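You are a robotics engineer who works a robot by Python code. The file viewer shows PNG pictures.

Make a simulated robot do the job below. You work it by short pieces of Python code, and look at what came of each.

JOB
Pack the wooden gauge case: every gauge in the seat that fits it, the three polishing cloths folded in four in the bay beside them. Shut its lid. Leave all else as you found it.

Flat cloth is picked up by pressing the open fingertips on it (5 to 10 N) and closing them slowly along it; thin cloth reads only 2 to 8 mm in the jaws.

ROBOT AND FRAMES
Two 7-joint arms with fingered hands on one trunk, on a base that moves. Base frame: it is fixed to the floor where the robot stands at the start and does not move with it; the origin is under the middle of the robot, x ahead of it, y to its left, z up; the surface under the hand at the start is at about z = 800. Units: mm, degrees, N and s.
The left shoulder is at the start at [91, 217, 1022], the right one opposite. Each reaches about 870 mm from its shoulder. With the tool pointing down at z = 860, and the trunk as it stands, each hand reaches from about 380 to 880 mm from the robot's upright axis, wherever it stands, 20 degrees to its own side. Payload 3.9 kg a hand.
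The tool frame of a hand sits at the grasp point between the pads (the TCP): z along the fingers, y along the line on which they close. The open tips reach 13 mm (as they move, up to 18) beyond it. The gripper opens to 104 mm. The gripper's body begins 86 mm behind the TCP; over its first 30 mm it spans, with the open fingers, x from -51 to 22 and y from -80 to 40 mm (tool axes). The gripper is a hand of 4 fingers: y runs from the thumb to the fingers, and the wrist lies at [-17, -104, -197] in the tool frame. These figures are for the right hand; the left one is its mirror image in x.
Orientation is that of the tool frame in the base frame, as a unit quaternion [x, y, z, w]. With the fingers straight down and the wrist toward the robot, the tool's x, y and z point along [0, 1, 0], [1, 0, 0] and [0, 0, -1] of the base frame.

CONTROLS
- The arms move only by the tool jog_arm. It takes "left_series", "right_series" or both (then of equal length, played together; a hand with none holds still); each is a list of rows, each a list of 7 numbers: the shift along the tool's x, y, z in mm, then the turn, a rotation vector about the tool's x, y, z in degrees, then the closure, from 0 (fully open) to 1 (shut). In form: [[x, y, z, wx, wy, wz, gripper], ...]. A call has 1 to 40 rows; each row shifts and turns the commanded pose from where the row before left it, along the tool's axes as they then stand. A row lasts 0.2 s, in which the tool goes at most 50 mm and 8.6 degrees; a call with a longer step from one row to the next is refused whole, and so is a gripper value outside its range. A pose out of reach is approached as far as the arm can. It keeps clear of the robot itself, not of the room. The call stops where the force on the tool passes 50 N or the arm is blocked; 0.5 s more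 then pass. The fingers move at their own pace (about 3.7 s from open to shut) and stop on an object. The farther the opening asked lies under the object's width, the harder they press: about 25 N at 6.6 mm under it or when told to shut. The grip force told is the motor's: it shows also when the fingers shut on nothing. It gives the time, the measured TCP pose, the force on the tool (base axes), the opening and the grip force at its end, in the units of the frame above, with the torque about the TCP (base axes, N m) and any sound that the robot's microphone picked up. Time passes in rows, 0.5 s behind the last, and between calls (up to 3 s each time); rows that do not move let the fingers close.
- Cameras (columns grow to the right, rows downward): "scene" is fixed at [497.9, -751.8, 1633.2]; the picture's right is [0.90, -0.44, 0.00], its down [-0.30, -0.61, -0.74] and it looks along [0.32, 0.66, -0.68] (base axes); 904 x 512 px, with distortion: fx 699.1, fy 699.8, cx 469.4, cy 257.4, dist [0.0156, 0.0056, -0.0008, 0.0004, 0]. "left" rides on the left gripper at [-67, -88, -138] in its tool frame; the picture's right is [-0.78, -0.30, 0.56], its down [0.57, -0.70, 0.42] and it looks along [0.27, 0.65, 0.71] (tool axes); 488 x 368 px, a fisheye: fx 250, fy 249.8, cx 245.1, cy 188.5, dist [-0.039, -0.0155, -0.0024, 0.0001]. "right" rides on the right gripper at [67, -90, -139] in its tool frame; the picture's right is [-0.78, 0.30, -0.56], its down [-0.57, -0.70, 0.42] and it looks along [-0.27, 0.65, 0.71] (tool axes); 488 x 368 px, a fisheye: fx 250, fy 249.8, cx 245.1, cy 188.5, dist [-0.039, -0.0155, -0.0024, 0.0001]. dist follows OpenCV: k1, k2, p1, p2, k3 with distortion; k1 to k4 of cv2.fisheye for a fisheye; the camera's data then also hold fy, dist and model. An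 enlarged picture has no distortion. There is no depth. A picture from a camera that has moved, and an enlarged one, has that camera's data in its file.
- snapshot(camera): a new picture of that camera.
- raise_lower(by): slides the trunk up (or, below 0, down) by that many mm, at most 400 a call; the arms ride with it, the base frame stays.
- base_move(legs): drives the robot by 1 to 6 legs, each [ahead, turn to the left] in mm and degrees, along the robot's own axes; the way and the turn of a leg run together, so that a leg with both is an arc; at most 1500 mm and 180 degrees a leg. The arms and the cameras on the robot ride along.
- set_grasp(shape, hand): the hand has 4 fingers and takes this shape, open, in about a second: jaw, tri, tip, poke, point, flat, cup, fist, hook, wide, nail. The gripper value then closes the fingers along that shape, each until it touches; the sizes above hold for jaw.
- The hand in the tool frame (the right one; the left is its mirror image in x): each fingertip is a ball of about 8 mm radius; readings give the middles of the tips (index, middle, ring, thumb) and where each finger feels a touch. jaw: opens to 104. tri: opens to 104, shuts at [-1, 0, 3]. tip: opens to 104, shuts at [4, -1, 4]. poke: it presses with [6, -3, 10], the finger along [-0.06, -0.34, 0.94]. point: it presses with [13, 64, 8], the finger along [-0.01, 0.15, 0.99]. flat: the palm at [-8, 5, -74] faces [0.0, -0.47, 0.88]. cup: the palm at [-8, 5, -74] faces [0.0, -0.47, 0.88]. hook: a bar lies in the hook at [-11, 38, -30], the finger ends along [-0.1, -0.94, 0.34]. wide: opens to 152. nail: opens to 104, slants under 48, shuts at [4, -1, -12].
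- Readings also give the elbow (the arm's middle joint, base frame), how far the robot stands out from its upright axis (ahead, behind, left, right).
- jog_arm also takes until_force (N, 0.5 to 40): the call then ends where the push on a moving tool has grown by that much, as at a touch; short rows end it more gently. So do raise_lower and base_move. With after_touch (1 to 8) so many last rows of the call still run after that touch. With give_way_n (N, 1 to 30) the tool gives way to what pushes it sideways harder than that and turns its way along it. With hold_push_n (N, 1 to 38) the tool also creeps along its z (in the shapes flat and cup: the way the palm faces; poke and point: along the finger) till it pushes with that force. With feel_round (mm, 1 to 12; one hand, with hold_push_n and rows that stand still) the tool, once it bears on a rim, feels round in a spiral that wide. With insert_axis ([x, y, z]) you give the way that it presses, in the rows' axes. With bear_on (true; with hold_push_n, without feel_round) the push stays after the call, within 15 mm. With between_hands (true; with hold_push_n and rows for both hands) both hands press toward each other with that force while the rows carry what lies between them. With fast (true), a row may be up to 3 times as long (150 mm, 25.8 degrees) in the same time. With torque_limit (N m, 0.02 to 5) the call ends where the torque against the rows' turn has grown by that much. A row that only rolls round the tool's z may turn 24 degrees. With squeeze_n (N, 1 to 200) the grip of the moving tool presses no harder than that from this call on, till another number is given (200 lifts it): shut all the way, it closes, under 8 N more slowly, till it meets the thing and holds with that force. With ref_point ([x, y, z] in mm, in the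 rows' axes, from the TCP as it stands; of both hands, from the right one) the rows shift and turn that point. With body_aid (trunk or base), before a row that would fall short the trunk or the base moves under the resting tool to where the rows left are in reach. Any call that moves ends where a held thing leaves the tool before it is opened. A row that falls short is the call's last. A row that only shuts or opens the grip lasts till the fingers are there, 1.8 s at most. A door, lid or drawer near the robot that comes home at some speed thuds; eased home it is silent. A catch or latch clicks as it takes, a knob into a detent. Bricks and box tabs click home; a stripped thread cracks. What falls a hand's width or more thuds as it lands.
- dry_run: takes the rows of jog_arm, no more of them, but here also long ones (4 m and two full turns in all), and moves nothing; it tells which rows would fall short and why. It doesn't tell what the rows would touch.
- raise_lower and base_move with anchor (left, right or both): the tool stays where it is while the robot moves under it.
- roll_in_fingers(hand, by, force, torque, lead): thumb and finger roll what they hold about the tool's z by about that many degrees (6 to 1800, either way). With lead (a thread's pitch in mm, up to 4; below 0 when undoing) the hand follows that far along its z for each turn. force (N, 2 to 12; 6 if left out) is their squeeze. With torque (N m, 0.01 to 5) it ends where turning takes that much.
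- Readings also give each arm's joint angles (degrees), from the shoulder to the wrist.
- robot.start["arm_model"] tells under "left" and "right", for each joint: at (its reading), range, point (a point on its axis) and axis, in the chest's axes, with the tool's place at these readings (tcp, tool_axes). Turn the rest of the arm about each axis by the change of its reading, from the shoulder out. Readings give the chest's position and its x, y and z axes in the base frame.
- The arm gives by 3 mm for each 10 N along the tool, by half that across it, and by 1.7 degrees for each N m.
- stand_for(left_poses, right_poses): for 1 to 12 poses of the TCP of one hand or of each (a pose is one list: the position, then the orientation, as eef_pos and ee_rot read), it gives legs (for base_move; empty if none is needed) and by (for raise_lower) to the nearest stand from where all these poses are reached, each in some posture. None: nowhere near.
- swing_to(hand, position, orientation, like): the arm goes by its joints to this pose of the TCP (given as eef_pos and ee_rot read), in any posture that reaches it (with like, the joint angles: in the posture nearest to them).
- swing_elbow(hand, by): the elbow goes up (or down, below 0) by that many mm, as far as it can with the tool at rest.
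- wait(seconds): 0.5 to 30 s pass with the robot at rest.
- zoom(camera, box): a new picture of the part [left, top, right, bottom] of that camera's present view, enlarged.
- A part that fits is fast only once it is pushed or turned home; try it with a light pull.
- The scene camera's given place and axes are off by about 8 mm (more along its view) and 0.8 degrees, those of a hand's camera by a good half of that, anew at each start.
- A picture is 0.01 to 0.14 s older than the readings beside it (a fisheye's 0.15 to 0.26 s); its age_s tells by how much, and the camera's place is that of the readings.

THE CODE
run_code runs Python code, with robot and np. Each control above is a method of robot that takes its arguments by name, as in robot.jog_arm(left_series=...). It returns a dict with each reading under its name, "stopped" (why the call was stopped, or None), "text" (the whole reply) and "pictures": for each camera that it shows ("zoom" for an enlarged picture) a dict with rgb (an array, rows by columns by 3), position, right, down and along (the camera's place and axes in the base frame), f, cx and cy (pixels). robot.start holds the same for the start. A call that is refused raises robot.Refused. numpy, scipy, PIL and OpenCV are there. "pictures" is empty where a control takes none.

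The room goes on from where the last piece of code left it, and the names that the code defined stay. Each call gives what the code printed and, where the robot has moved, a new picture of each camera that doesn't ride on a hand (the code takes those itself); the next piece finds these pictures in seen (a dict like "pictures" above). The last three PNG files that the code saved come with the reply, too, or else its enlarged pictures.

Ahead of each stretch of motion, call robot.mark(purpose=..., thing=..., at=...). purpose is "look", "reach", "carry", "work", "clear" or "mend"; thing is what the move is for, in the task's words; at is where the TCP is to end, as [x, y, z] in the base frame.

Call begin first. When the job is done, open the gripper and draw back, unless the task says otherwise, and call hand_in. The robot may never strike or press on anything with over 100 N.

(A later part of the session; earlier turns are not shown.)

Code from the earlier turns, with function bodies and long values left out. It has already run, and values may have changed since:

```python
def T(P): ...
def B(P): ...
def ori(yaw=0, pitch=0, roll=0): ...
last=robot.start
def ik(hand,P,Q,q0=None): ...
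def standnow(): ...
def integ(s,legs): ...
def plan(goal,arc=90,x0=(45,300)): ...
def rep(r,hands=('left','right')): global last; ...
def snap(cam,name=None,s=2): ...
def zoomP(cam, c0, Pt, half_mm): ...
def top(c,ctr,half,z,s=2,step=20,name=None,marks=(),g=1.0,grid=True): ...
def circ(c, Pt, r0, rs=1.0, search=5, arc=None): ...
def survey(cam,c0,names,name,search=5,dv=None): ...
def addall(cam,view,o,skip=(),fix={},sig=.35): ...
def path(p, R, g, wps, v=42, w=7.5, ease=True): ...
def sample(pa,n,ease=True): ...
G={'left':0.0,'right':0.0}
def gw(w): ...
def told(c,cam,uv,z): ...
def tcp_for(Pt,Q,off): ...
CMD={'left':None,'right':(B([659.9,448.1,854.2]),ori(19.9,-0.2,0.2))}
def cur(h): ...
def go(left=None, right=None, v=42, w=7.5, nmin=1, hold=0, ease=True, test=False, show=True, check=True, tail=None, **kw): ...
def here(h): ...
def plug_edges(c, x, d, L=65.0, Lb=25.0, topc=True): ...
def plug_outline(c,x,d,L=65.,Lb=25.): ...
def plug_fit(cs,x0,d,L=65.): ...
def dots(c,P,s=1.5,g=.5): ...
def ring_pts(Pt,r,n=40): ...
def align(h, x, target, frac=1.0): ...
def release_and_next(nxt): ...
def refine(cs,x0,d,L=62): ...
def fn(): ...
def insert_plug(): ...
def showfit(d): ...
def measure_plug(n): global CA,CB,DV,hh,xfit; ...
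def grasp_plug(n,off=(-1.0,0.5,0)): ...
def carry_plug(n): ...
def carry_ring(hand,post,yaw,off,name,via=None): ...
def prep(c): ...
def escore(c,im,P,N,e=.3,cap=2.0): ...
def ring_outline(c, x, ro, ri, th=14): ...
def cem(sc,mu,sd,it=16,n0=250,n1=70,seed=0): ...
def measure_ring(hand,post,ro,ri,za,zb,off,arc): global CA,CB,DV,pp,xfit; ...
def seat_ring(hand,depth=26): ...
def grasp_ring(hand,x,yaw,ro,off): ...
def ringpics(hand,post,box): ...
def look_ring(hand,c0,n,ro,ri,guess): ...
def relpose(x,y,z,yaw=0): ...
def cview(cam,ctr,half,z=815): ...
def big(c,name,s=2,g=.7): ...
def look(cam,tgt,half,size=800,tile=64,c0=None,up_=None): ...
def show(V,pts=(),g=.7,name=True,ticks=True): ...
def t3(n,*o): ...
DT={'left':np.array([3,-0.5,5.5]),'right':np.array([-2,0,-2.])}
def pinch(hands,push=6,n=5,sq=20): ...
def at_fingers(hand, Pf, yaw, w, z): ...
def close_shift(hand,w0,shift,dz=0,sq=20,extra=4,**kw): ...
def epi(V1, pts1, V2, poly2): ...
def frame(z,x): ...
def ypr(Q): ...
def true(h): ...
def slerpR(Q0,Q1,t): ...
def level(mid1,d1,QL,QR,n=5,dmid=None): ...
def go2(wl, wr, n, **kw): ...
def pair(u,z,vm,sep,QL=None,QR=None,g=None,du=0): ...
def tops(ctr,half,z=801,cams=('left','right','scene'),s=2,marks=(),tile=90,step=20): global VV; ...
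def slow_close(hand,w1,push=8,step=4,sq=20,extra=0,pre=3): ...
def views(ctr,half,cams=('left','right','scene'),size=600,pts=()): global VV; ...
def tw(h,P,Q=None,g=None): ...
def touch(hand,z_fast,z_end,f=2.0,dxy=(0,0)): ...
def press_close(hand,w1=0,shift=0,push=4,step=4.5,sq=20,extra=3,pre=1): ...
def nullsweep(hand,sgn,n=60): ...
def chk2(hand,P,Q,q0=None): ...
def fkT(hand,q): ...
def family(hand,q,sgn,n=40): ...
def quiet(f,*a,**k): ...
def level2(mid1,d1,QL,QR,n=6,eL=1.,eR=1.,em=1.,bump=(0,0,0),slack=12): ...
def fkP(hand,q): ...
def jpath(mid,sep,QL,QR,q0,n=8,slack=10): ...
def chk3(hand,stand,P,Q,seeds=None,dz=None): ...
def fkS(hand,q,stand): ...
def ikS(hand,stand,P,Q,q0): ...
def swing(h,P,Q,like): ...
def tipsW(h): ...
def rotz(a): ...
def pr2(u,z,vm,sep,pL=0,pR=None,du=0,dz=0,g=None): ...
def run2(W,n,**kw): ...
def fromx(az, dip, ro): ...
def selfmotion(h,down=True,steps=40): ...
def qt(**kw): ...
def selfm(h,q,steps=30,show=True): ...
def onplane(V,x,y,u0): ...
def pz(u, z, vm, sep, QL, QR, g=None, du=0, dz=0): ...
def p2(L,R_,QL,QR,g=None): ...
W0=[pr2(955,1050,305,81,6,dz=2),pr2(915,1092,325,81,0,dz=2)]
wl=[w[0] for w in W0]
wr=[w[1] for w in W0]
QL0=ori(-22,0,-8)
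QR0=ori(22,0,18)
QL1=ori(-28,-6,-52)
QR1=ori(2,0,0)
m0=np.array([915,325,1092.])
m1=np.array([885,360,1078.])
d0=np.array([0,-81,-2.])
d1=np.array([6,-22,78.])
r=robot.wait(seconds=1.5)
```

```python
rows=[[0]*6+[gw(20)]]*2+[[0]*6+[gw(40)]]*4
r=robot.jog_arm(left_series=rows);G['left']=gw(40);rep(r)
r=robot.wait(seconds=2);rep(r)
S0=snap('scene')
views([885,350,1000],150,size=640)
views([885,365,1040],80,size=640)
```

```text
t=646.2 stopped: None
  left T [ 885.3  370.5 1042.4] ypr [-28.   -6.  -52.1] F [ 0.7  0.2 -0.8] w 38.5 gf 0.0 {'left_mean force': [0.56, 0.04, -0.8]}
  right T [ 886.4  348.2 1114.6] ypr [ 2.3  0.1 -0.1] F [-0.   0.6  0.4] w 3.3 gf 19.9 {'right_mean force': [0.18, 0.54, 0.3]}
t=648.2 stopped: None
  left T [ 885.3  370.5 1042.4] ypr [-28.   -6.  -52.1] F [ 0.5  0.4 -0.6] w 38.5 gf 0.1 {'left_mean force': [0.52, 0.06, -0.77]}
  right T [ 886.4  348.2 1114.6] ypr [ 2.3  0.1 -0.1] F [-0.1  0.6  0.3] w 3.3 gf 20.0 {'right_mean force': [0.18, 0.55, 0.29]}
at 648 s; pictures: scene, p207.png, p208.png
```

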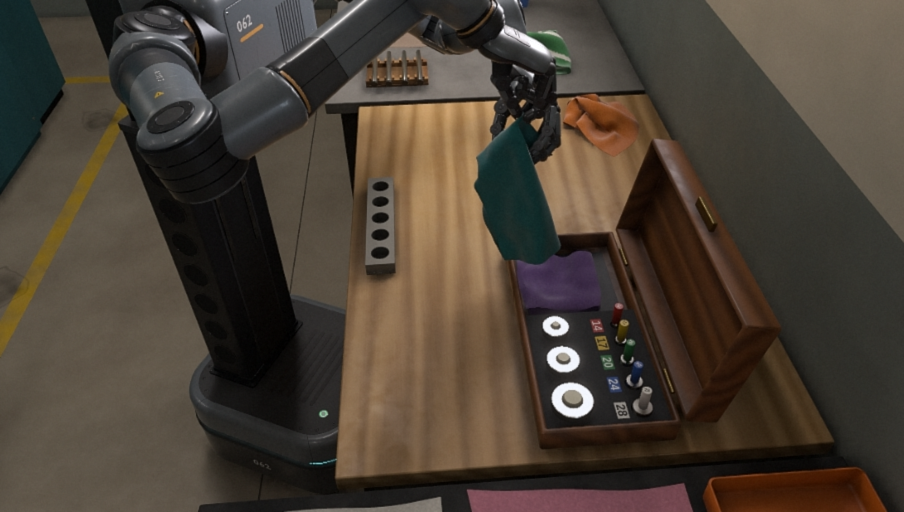

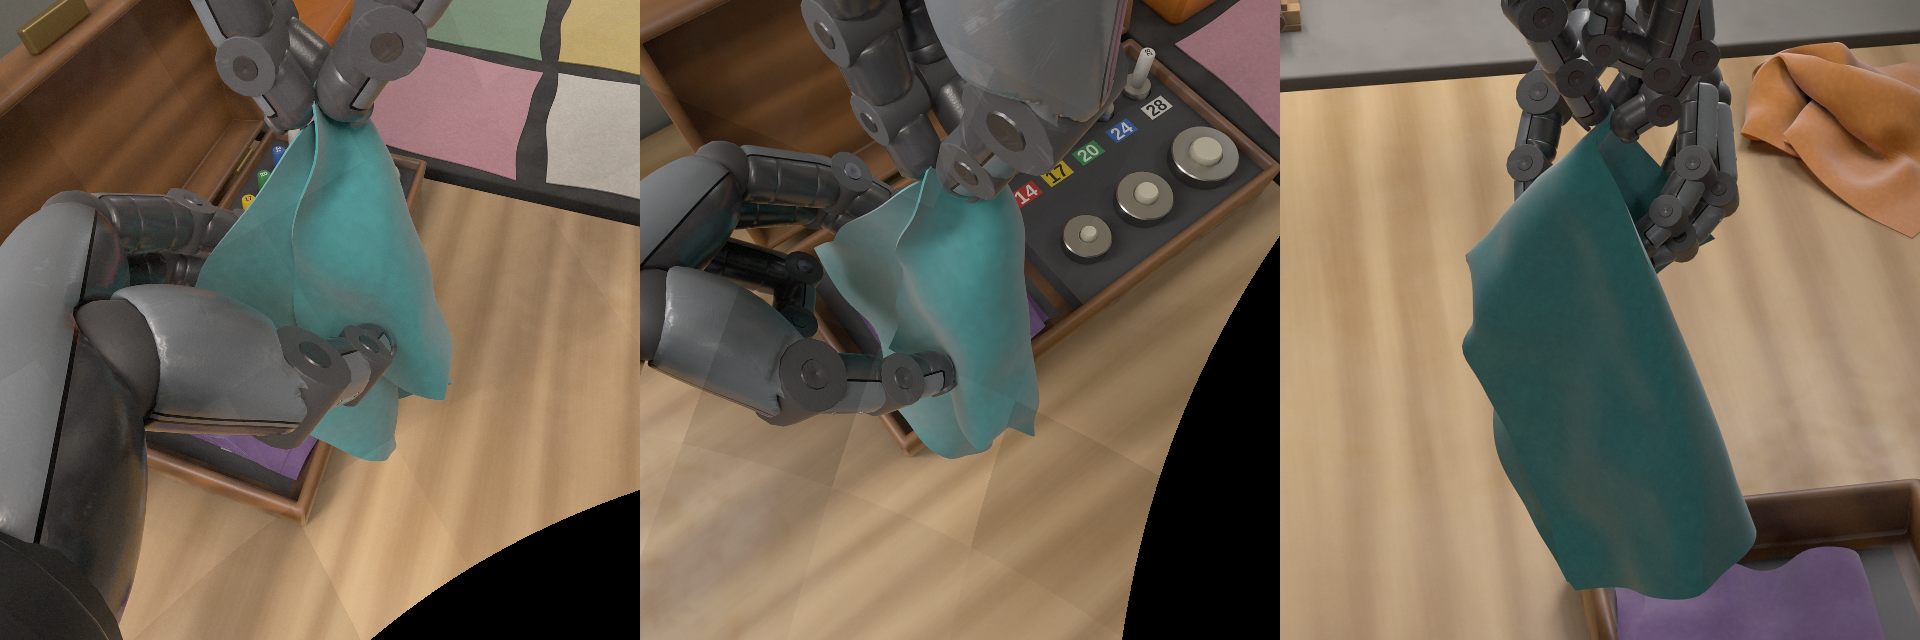

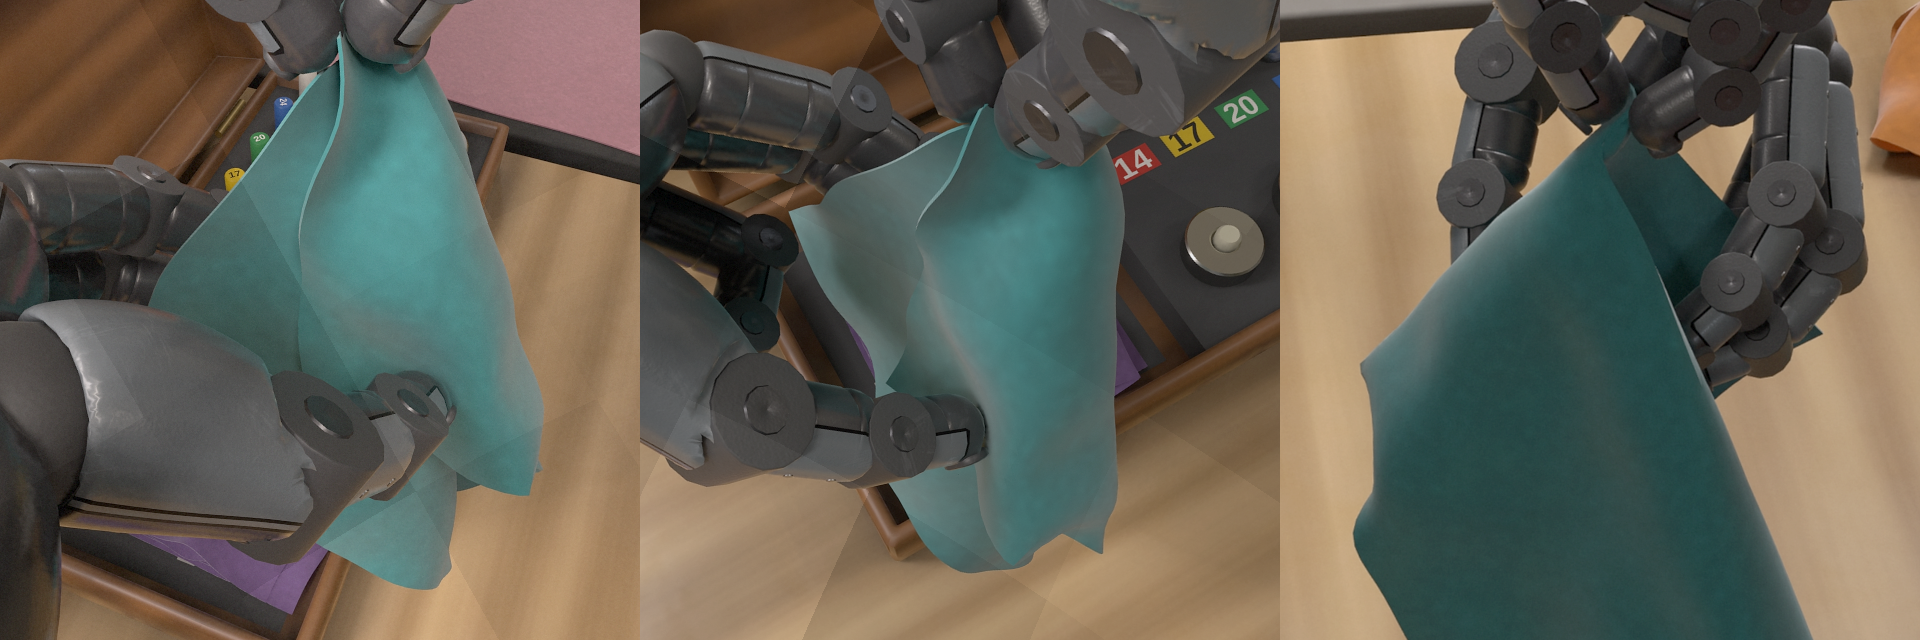

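```python
cf=t3('far corner',(VV['right'],150,212),(VV['scene'],542,335))
print('far edge');epi(VV['left'],[(320,80),(280,135),(240,190),(200,235),(165,275),(152,300)],VV['right'],[(325,125),(270,147),(230,170),(195,183),(175,205),(150,212)])
print('near edge');epi(VV['left'],[(343,60),(340,110),(322,165),(303,205),(299,250),(303,290),(299,340),(301,370)],VV['right'],[(338,110),(325,150),(300,190),(279,220),(277,250),(280,280),(268,330),(248,383)])
print(tipsW('left'),true('right'))
views([885,372,1020],55,size=800,cams=('left','right'))
```

```text
far corner [ 947.6  385.4 1015.8] [1.1 1.1]
far edge
(320, 80) [ 874.3  395.3 1134. ] [1.3 1.3] [174.5 205.1]
(280, 135) [ 881.2  393.6 1122.1] [1.5 1.5] [174.5 205.1]
(240, 190) [ 890.1  391.5 1106.9] [1.8 1.8] [174.5 205.1]
(200, 235) [ 900.8  389.  1089.6] [1.6 1.6] [174.5 205.1]
(165, 275) [ 913.1  386.2 1069.7] [1.4 1.4] [174.5 205.1]
(152, 300) [ 920.3  384.4 1056.7] [2.1 2.1] [174.5 205.1]
near edge
(343, 60) [ 878.8  370.5 1119.2] [0. 0.] [309.7 174.5]
(340, 110) [ 876.9  376.8 1114.4] [0. 0.] [283.5 213.6]
(322, 165) [ 880.   376.7 1101.7] [0. 0.] [278.  235.1]
(303, 205) [ 884.5  375.1 1088.9] [0. 0.] [277.3 246.1]
(299, 250) [ 885.9  374.4 1075. ] [0. 0.] [279. 270.]
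(303, 290) [ 884.2  376.8 1065.4] [0. 0.] [275.1 300.4]
(299, 340) [ 884.3  379.7 1050.6] [0. 0.] [267.1 332.4]
(301, 370) [ 882.5  383.3 1044.4] [0. 0.] [258.6 354.8]
[array([ 902.3,  350.7, 1040.9]), array([ 907.9,  362.2, 1025.3]), array([ 905.6,  427.7, 1049.1]), array([ 856.8,  382.3, 1040.3])] [ 888.4  348.2 1116.6]
at 648 s; pictures: p209.png
```

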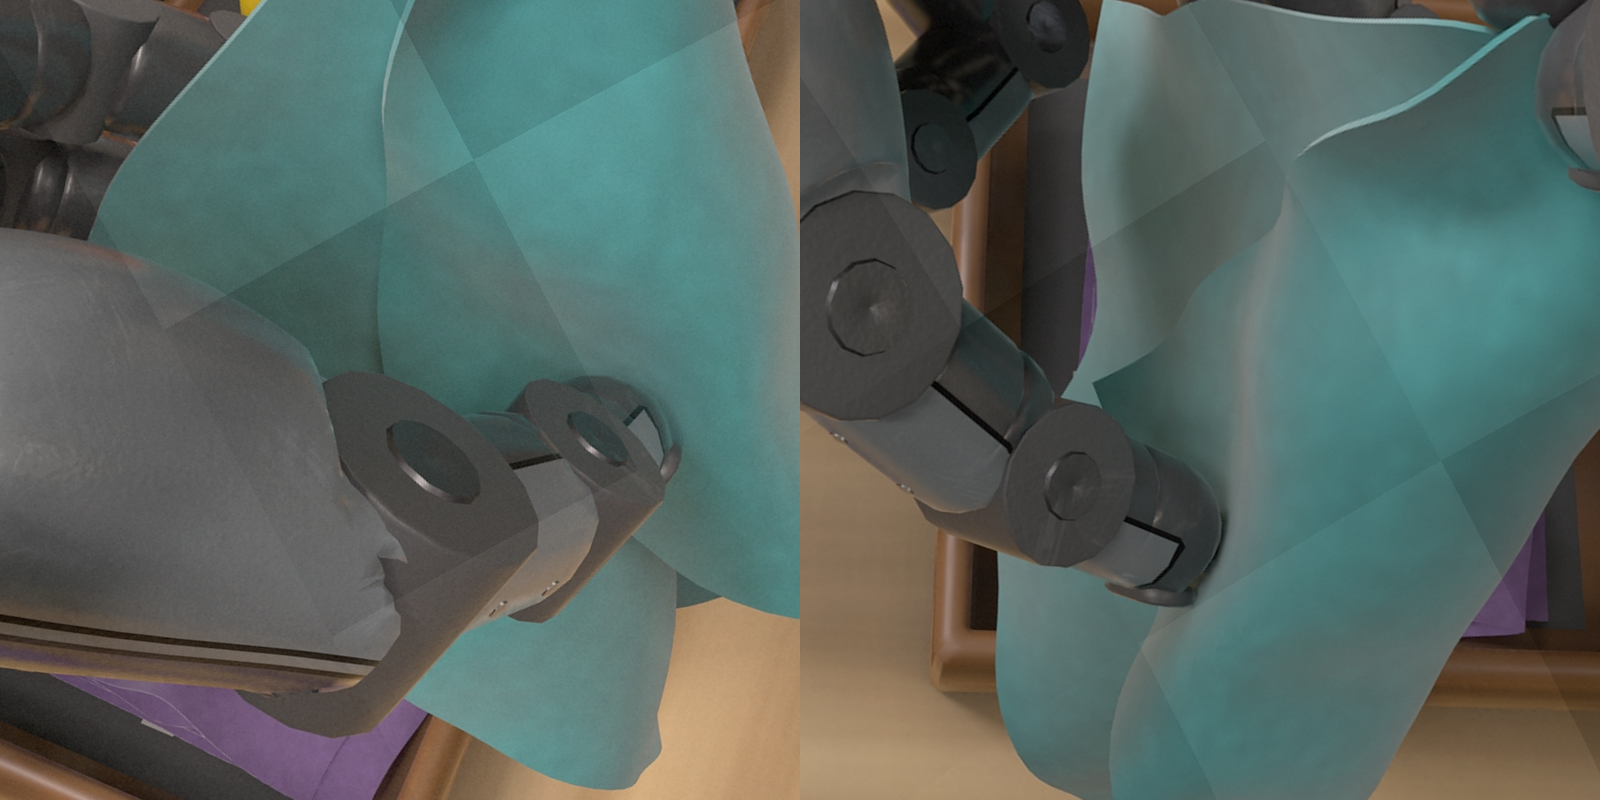

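```python
zt=T(cur('left')[1][:,2]);pl=true('left')
WL=[tw('left',pl-zt*45+[8,0,5],None),tw('left',pl-zt*70+[0,75,-10],ori(-34,-4,-58),gw(30))]
for yw in (40,50):
    WR=[tw('right',(888,348,1118),ori(10,0,0)),tw('right',(880,345,1140),ori(yw,0,0))]
    print(yw,qt(left=WL,right=WR), chk3('right',standnow(),(880,345,1140),ori(yw,0,0),seeds=[last['right_joint angles']]))
print([w[0] for w in WL])
print(integ(standnow(),[[-120,21]]))
print(robot.start['arm_model']['right'])
```

```text
40 (True, "6 rows: ['every row is in reach']") [ 80  63 -51 106 105 -70  -5] e0 m38 el[ 492  151 1230]
50 (True, "7 rows: ['every row is in reach']") [ 80  60 -49 101 110 -75 -17] e0 m40 el[ 504  155 1223]
[array([ 912.5,  400.5, 1075. ]), array([ 915.2,  492.1, 1075.3])]
[284.1 685.2  -5.5]
{'at': [54.81, 102.74, -4.29, 110.41, 103.27, -97.87, 34.27], 'range': [[-66.0, 170.0], [-23.0, 147.0], [-147.0, 147.0], [2.0, 144.0], [-164.0, 164.0], [-115.0, 115.0], [-172.0, 172.0]], 'point': [[69.8, -153.5, 0.1], [86.6, -220.4, 8.4], [92.1, -304.2, 30.3], [123.9, -492.7, 103.2], [194.8, -456.6, 183.5], [355.4, -378.7, 343.6], [388.4, -378.6, 299.6]], 'axis': [[-0.0001, -0.9553, 0.2956], [-0.5762, -0.2416, -0.7808], [0.0633, -0.9656, 0.252], [-0.7695, 0.1136, 0.6285], [0.5736, 0.5558, 0.6018], [0.4501, -0.8276, 0.3354], [0.5995, 0.0017, -0.8004]], 'slides': [False, False, False, False, False, False, False], 'tcp': [459.3, -361.5, 146.8], 'tool_axes': [[0.0008, 1.0, 0.0026], [1.0, -0.0007, -0.0029], [-0.0029, 0.0026, -1.0]]}
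at 648 s; pictures: scene
```

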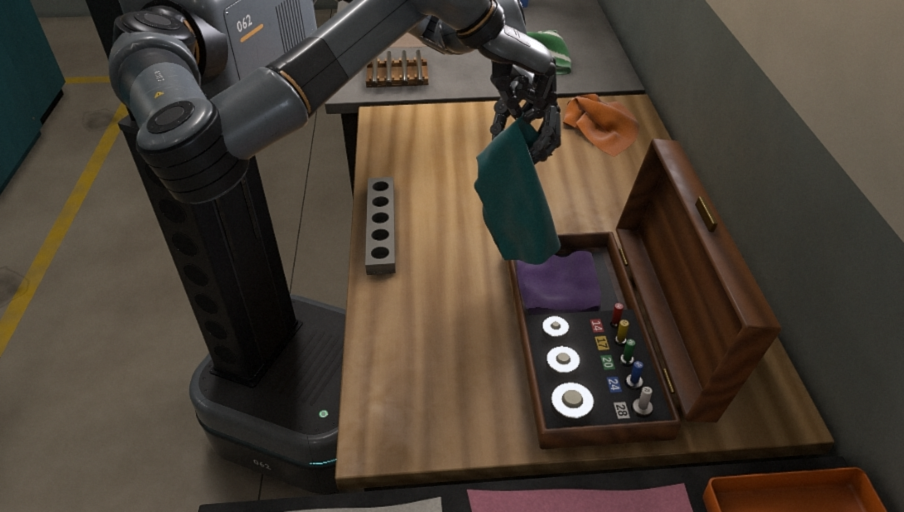

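```python
robot.mark(purpose='mend',thing='teal polishing cloth',at=B([880,345,1140]).tolist())
WR=[tw('right',(888,348,1118),ori(8,0,0)),tw('right',(880,345,1140),ori(42,0,0))]
go(left=WL,right=WR,v=25,w=5)
r=robot.base_move(legs=[[-120,21]]);CMD['left']=CMD['right']=None;rep(r);print(standnow())
r=robot.wait(seconds=2.5);rep(r)
S0=snap('scene')
p=true('right');print(p)
views([p[0],p[1],1020],150,size=640)
```

```text
t=650.2 stopped: None
  left T [ 915.2  493.  1075.5] ypr [-33.9  -3.7 -57.9] F [ 0.4  0.4 -0.8] w 29.2 gf 0.0 {}
  right T [ 877.8  343.9 1138.8] ypr [42.   0.1 -0.2] F [-0.1  0.4  0.4] w 3.3 gf 19.7 {}
t=652.3 stopped: None
  left T [ 823.4  719.2 1074.8] ypr [-12.7  -3.9 -58.2] F [ 0.2  0.2 -0.7] w 29.2 gf 0.0 {}
  right T [ 841.   567.2 1137.8] ypr [62.7  0.  -0.1] F [-0.1  0.5  0.2] w 3.3 gf 20.0 {}
[286.  684.6  -5.4]
t=654.8 stopped: None
  left T [ 823.1  719.6 1075. ] ypr [-12.7  -3.9 -58.2] F [ 0.2  0.2 -0.9] w 29.2 gf 0.0 {'left_mean force': [0.32, 0.13, -0.86]}
  right T [ 840.3  568.1 1138.1] ypr [62.8  0.  -0.1] F [-0.2  0.5  0.3] w 3.3 gf 19.8 {'right_mean force': [-0.04, 0.46, 0.26]}
[ 842.3  568.1 1140.1]
at 656 s; pictures: scene, p210.png
```

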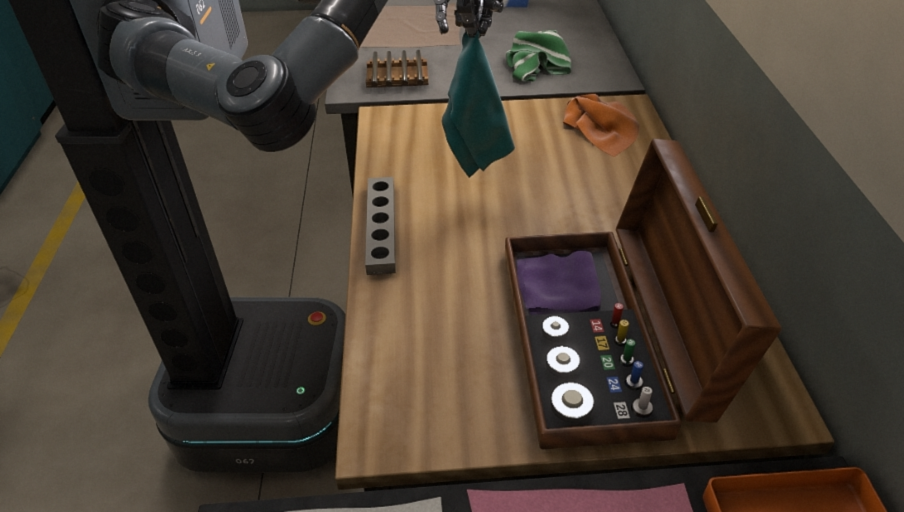

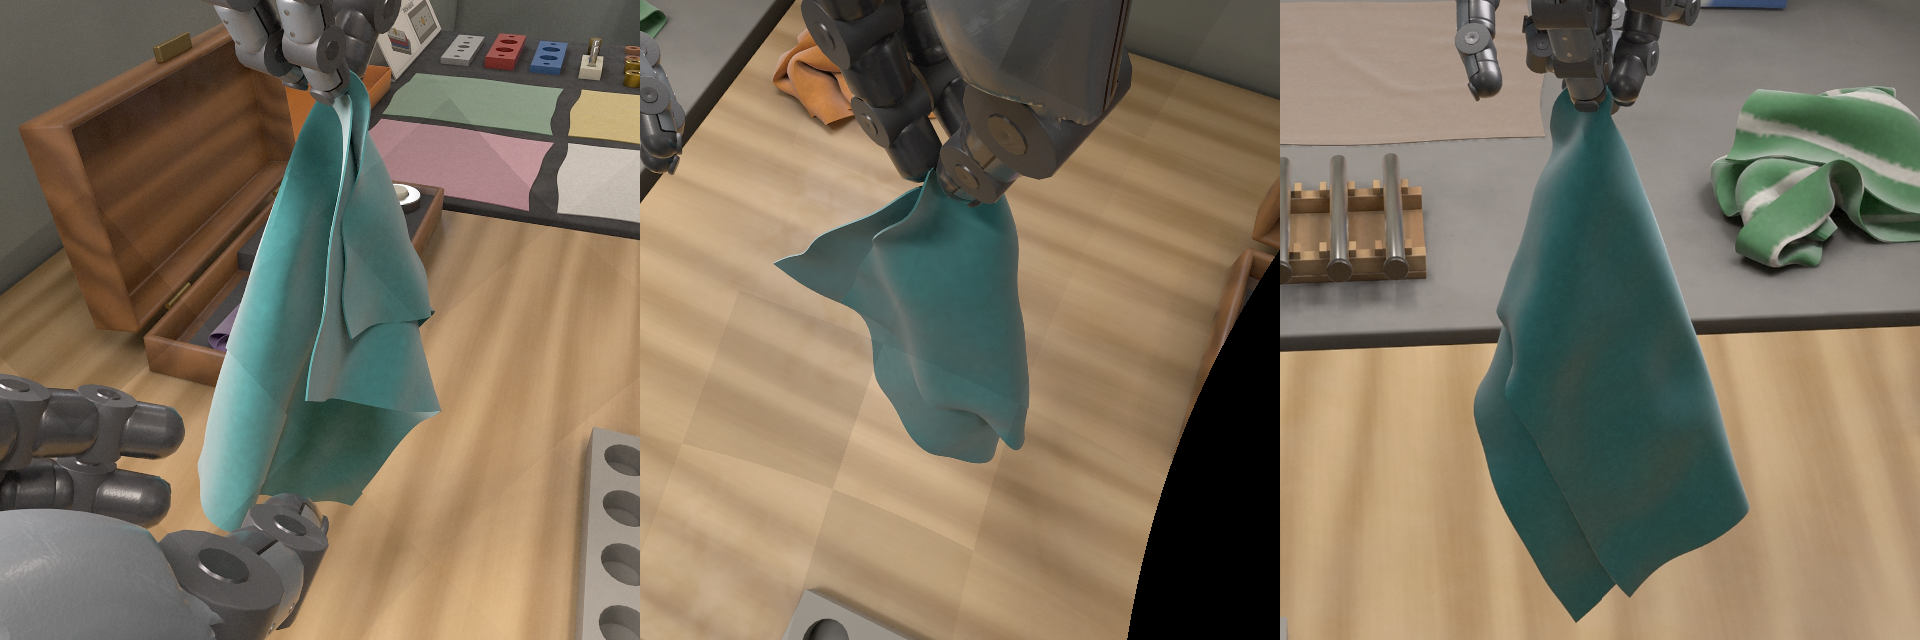

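```python
cf=t3('far corner',(VV['left'],306,400),(VV['right'],134,263))
views(cf+[0,-20,5],60,size=800,cams=('left','right'))
```

```text
far corner [ 821.7  648.7 1045.7] [2.8 2.8]
at 657 s; pictures: p211.png
```

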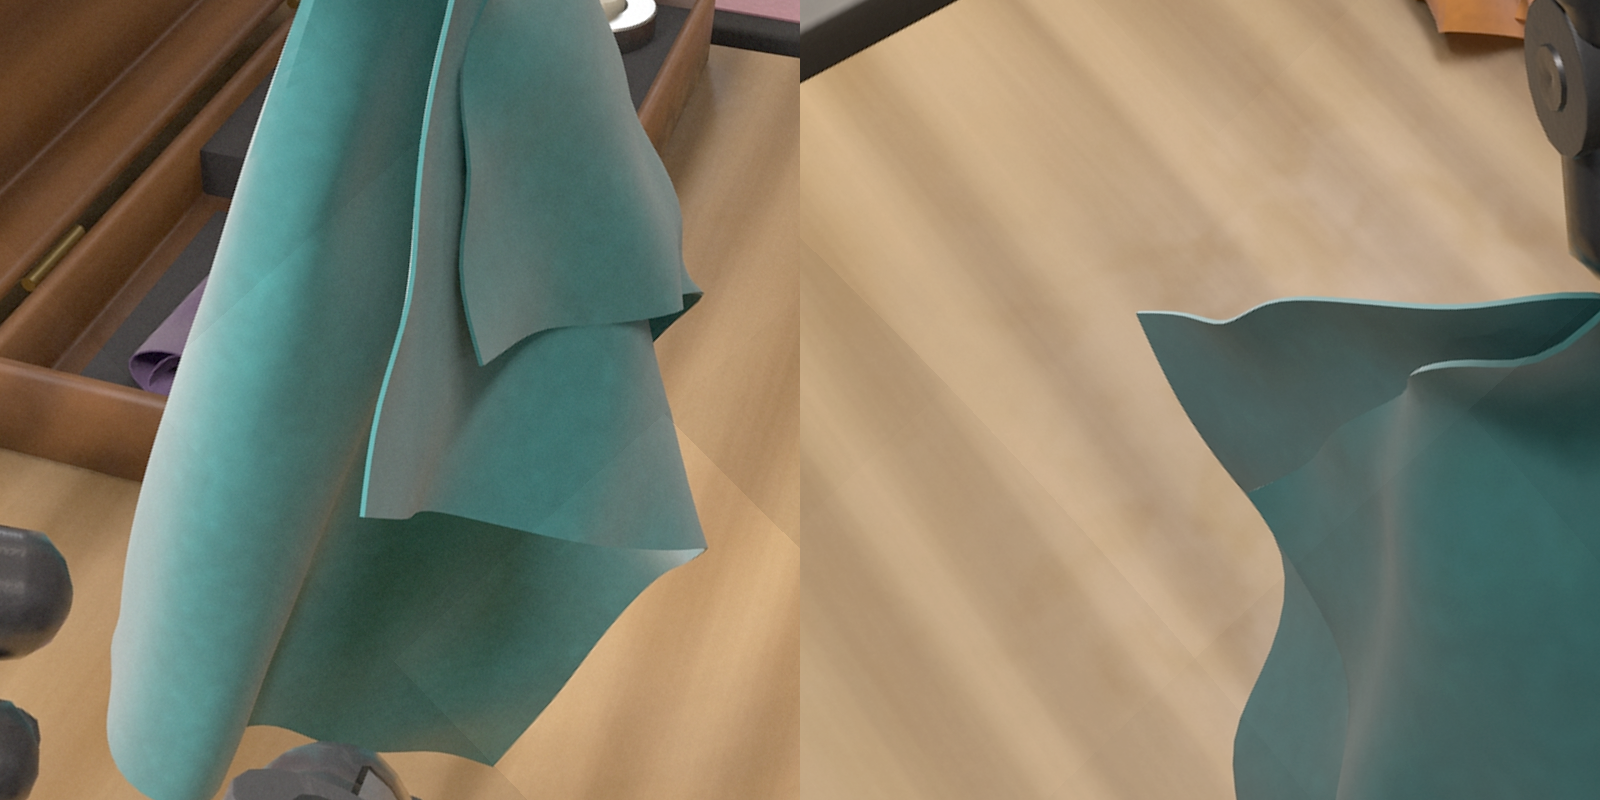

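```python
cf=t3('far corner',(VV['left'],362,516),(VV['right'],337,312))
cn=t3('near corner',(VV['left'],482,365),(VV['right'],452,490))
print('edge');epi(VV['left'],[(370,450),(385,390),(403,330),(413,260),(420,150)],VV['right'],[(337,312),(380,314),(420,322),(470,302),(520,297),(600,304),(680,306),(790,295)])
print('hem');epi(VV['left'],[(390,517),(420,512),(460,516),(520,530),(600,545)],VV['right'],[(337,312),(370,380),(410,440),(452,492),(480,545),(484,600),(470,660),(440,710),(432,780)])
print(true('left'),last['left_joint angles'])
```

```text
far corner [ 822.5  649.1 1045.7] [2.4 2.4]
near corner [ 816.5  612.4 1048.5] [2.9 2.9]
edge
(370, 450) [ 821.2  644.9 1054.2] [0.8 0.8] [337. 312.]
(385, 390) [ 819.6  640.8 1061.9] [0. 0.] [339.  312.1]
(403, 330) [ 818.8  635.6 1069. ] [0. 0.] [354.  312.8]
(413, 260) [ 819.7  628.7 1076.2] [0. 0.] [387.8 315.6]
(420, 150) [ 822.3  618.6 1087.9] [0. 0.] [449.9 310.1]
hem
(390, 517) [ 828.3  615.  1013.5] [0. 0.] [480.1 546.5]
(420, 512) [ 824.8  609.5 1011. ] [0. 0.] [483.2 588.4]
(460, 516) [ 819.1  604.3 1007.4] [0. 0.] [474.8 639.3]
(520, 530) [ 809.4  599.7 1003.1] [0. 0.] [444.4 702.7]
(600, 545) [798.7 591.9 997.1] [2.4 2.4] [432. 780.]
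[ 820.1  720.1 1072. ] [21.1, 54.2, -10.9, 128.1, 78.7, -56.7, 64.1]
at 657 s; pictures: none, as the robot has not moved
```

```python
QLs=ori(-6,0,-62);zt=T(QLs[:,2]);PL=np.array([824,630,1049.])
W=[tw('left',PL-zt*40+[0,5,-6],QLs,gw(30)),tw('left',PL,QLs)]
print(qt(left=W))
robot.mark(purpose='mend',thing='teal polishing cloth',at=B(PL).tolist())
go(left=W,v=16)
S0=snap('scene')
print(tipsW('left'))
views(PL,50,size=800,cams=('left','right'))
```

```text
(True, "3 rows: ['every row is in reach']")
t=658.8 stopped: None
  left T [ 826.6  629.5 1052.3] ypr [ -6.1  -0.1 -62. ] F [ 0.   0.4 -1. ] w 29.2 gf 0.0 {}
[array([ 845.7,  620. , 1055.5]), array([ 847.4,  629.7, 1037.5]), array([ 823.2,  692. , 1047.7]), array([ 799.7,  629.7, 1047.9])]
at 659 s; pictures: scene, p212.png
```

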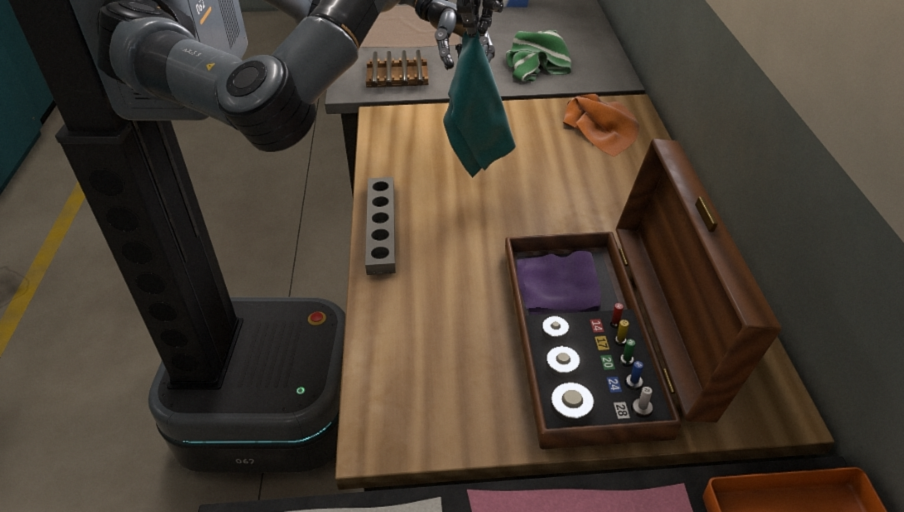

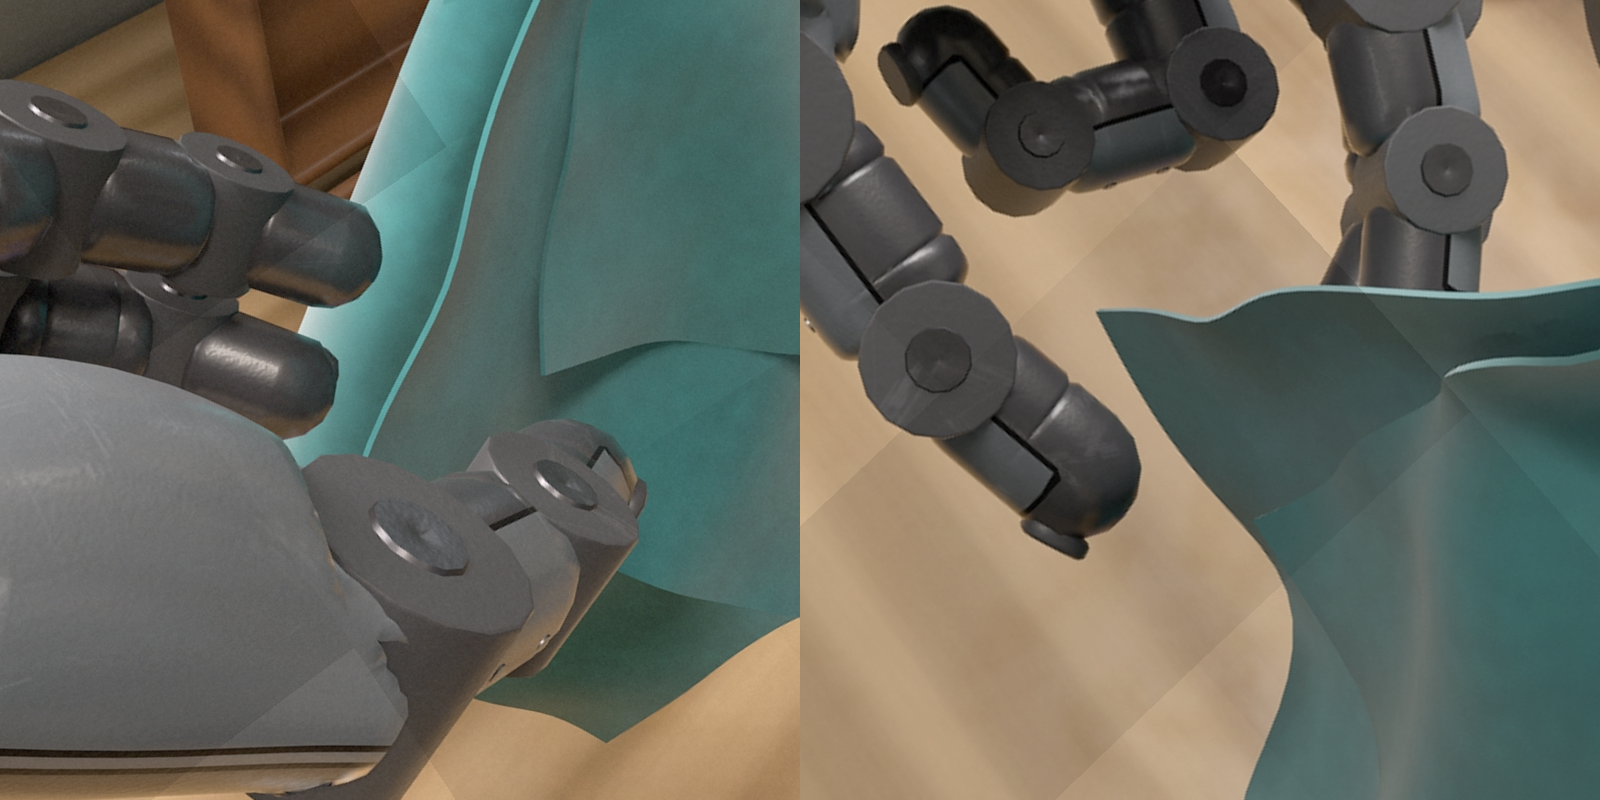

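```python
close_shift('left',30,0,dz=2)
S0=snap('scene')
print(last['left_fingertips'],true('left'),true('right'),np.linalg.norm(true('left')-true('right')))
views(PL,50,size=800,cams=('left','right'))
print(last['left_joint angles'],last['right_joint angles'])
```

```text
t=661.7 stopped: None
  left T [ 827.2  628.  1051.5] ypr [ -6.1  -0.1 -62. ] F [ 0.   0.2 -1.1] w 2.2 gf 19.7 {'left_mean force': [0.16, 0.29, -0.93]}
[[-8.1, 8.9, 2.6], [11.1, 4.3, 2.5], [29.9, -5.2, -64.5], [-1.2, -3.1, 0.8]] [ 824.2  628.5 1048.5] [ 842.3  568.1 1140. ] 111.12886279211133
[23.6, 40.6, -27.6, 128.3, 45.7, -50.4, 81.3] [73.7, 59.0, -41.8, 105.2, 100.2, -76.9, -5.6]
at 663 s; pictures: scene, p213.png
```

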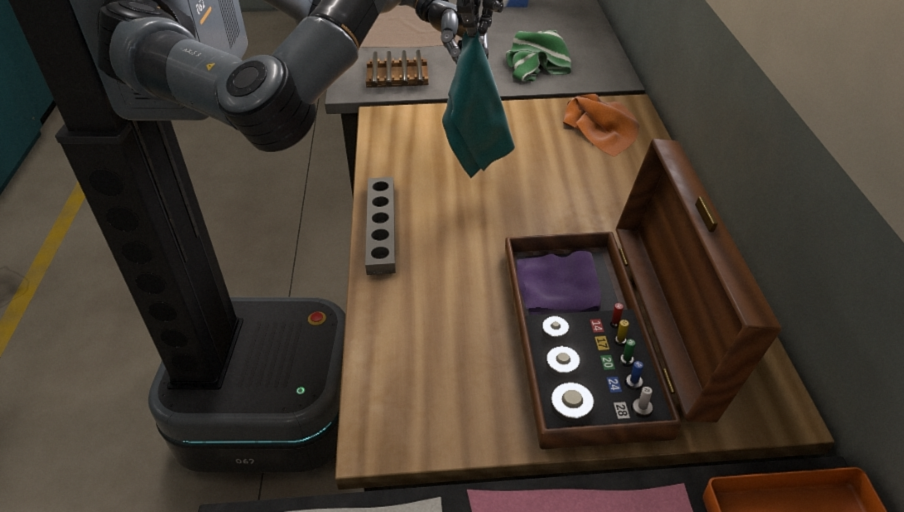

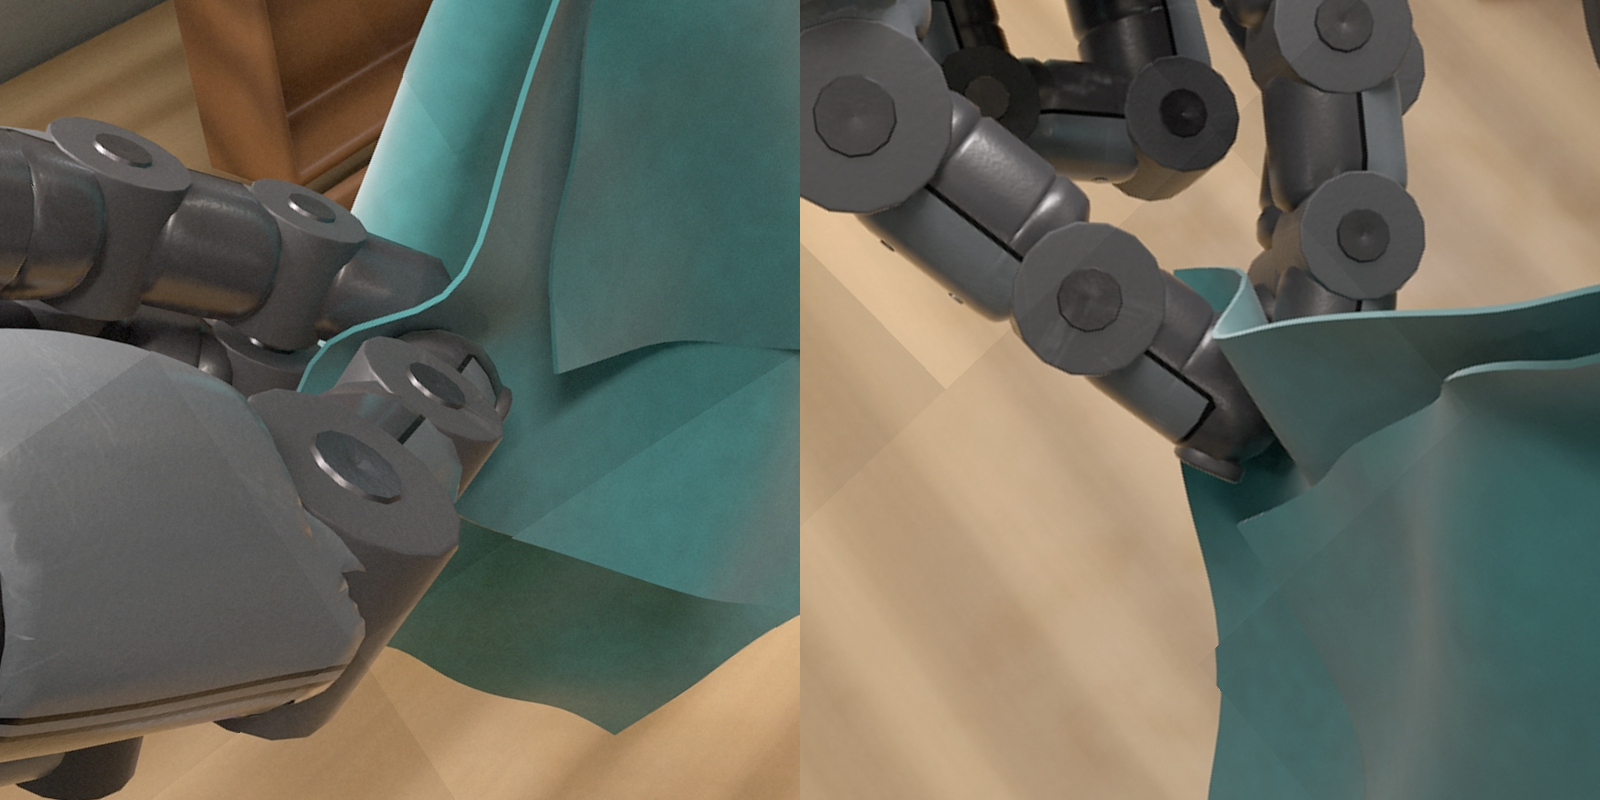

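```python
wl,wr=level2([865,630,1122],[5,-88,-58],ori(-5,0,-8),ori(30,0,30),slack=4,n=5)
for a,b in zip(wl,wr): print(a[0].round(),b[0].round())
print(go2(wl,wr,14,test=True))
robot.mark(purpose='mend',thing='teal polishing cloth',at=B([862,674,1151]).tolist())
go2(wl,wr,14)
print(last['left_joint angles'],last['right_joint angles'])
S0=snap('scene')
views([865,630,1020],150,size=640)
```

```text
[ 833.  643. 1067.] [ 847.  565. 1134.]
[ 840.  658. 1088.] [ 852.  563. 1123.]
[ 849.  668. 1114.] [ 857.  566. 1109.]
[ 857.  672. 1137.] [ 861.  575. 1097.]
[ 866.  674. 1154.] [ 866.  586. 1091.]
['every row is in reach']
True
t=667.8 stopped: None
  left T [ 864.5  673.2 1153.4] ypr [-4.9 -0.  -8.1] F [ 0.3 -0.4 -0.7] w 2.2 gf 19.8 {}
  right T [ 865.4  586.2 1091.3] ypr [30.   0.1 30.3] F [-0.1  1.9  0.8] w 3.3 gf 20.3 {}
[71.1, 46.5, -40.2, 114.1, 58.4, -99.0, 71.7] [64.2, 58.8, -42.7, 103.3, 99.1, -63.3, 28.6]
at 669 s; pictures: scene, p214.png
```

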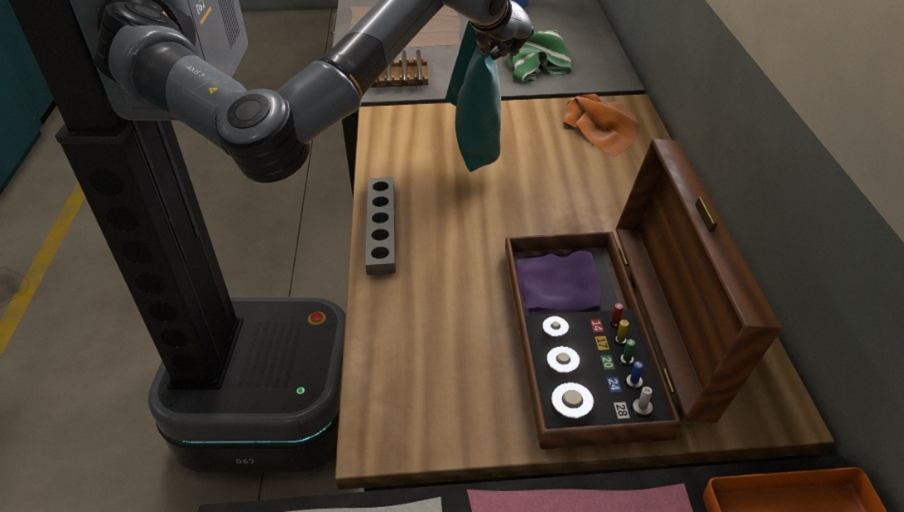

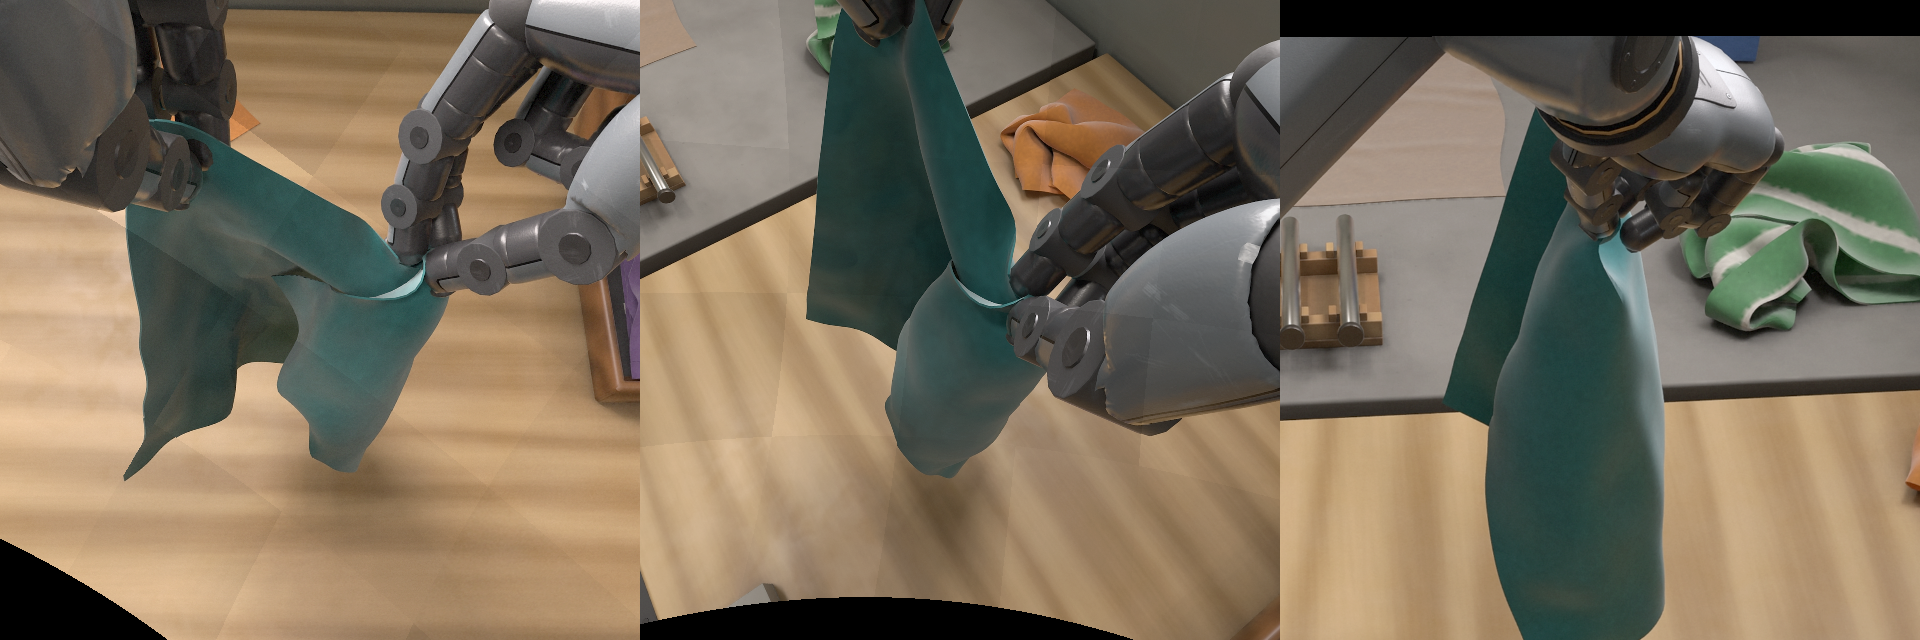

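```python
rows=[[0]*6+[gw(28)]]*4
r=robot.jog_arm(right_series=rows);G['right']=gw(28);rep(r)
WR=[tw('right',(862,545,1095),ori(26,0,36)),tw('right',(860,520,1020),ori(14,0,52),gw(30))]
WL=[tw('left',(875,680,1165),ori(5,0,2))]
print(qt(left=WL,right=WR))
go(left=WL,right=WR,v=22)
r=robot.wait(seconds=3);rep(r)
print(last['left_joint angles'],last['right_joint angles'])
S0=snap('scene')
views([875,675,980],170,size=640)
```

```text
t=671.4 stopped: None
  left T [ 864.6  673.4 1153.7] ypr [-4.9 -0.  -8.2] F [ 0.4  0.5 -0.1] w 2.2 gf 20.1 {'left_mean force': [0.31, 0.11, -0.23]}
  right T [ 865.8  586.  1091.1] ypr [30.   0.1 30.2] F [ 0.   1.1 -0.1] w 29.6 gf 0.1 {'right_mean force': [0.5, 1.23, 0.21]}
(True, "5 rows: ['every row is in reach']")
t=673.4 stopped: None
  left T [ 877.3  679.7 1167.6] ypr [5.3 0.1 2.1] F [0.4 0.4 0.4] w 2.2 gf 19.9 {}
  right T [ 858.3  520.  1018.3] ypr [13.8  0.1 52. ] F [-0.   1.7 -0.2] w 30.7 gf 0.0 {}
t=676.4 stopped: None
  left T [ 877.2  679.7 1167.7] ypr [5.1 0.  2. ] F [0.4 0.5 0.2] w 2.2 gf 20.0 {'left_mean force': [0.5, 0.24, 0.24]}
  right T [ 857.8  520.  1017.9] ypr [13.8  0.1 52. ] F [ 0.1  1.7 -0.3] w 30.7 gf 0.1 {'right_mean force': [0.77, 1.56, -0.25]}
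[86.7, 47.8, -55.0, 107.2, 63.0, -104.0, 79.0] [41.4, 68.5, -36.0, 107.3, 110.3, -43.9, 28.9]
at 677 s; pictures: scene, p215.png
```

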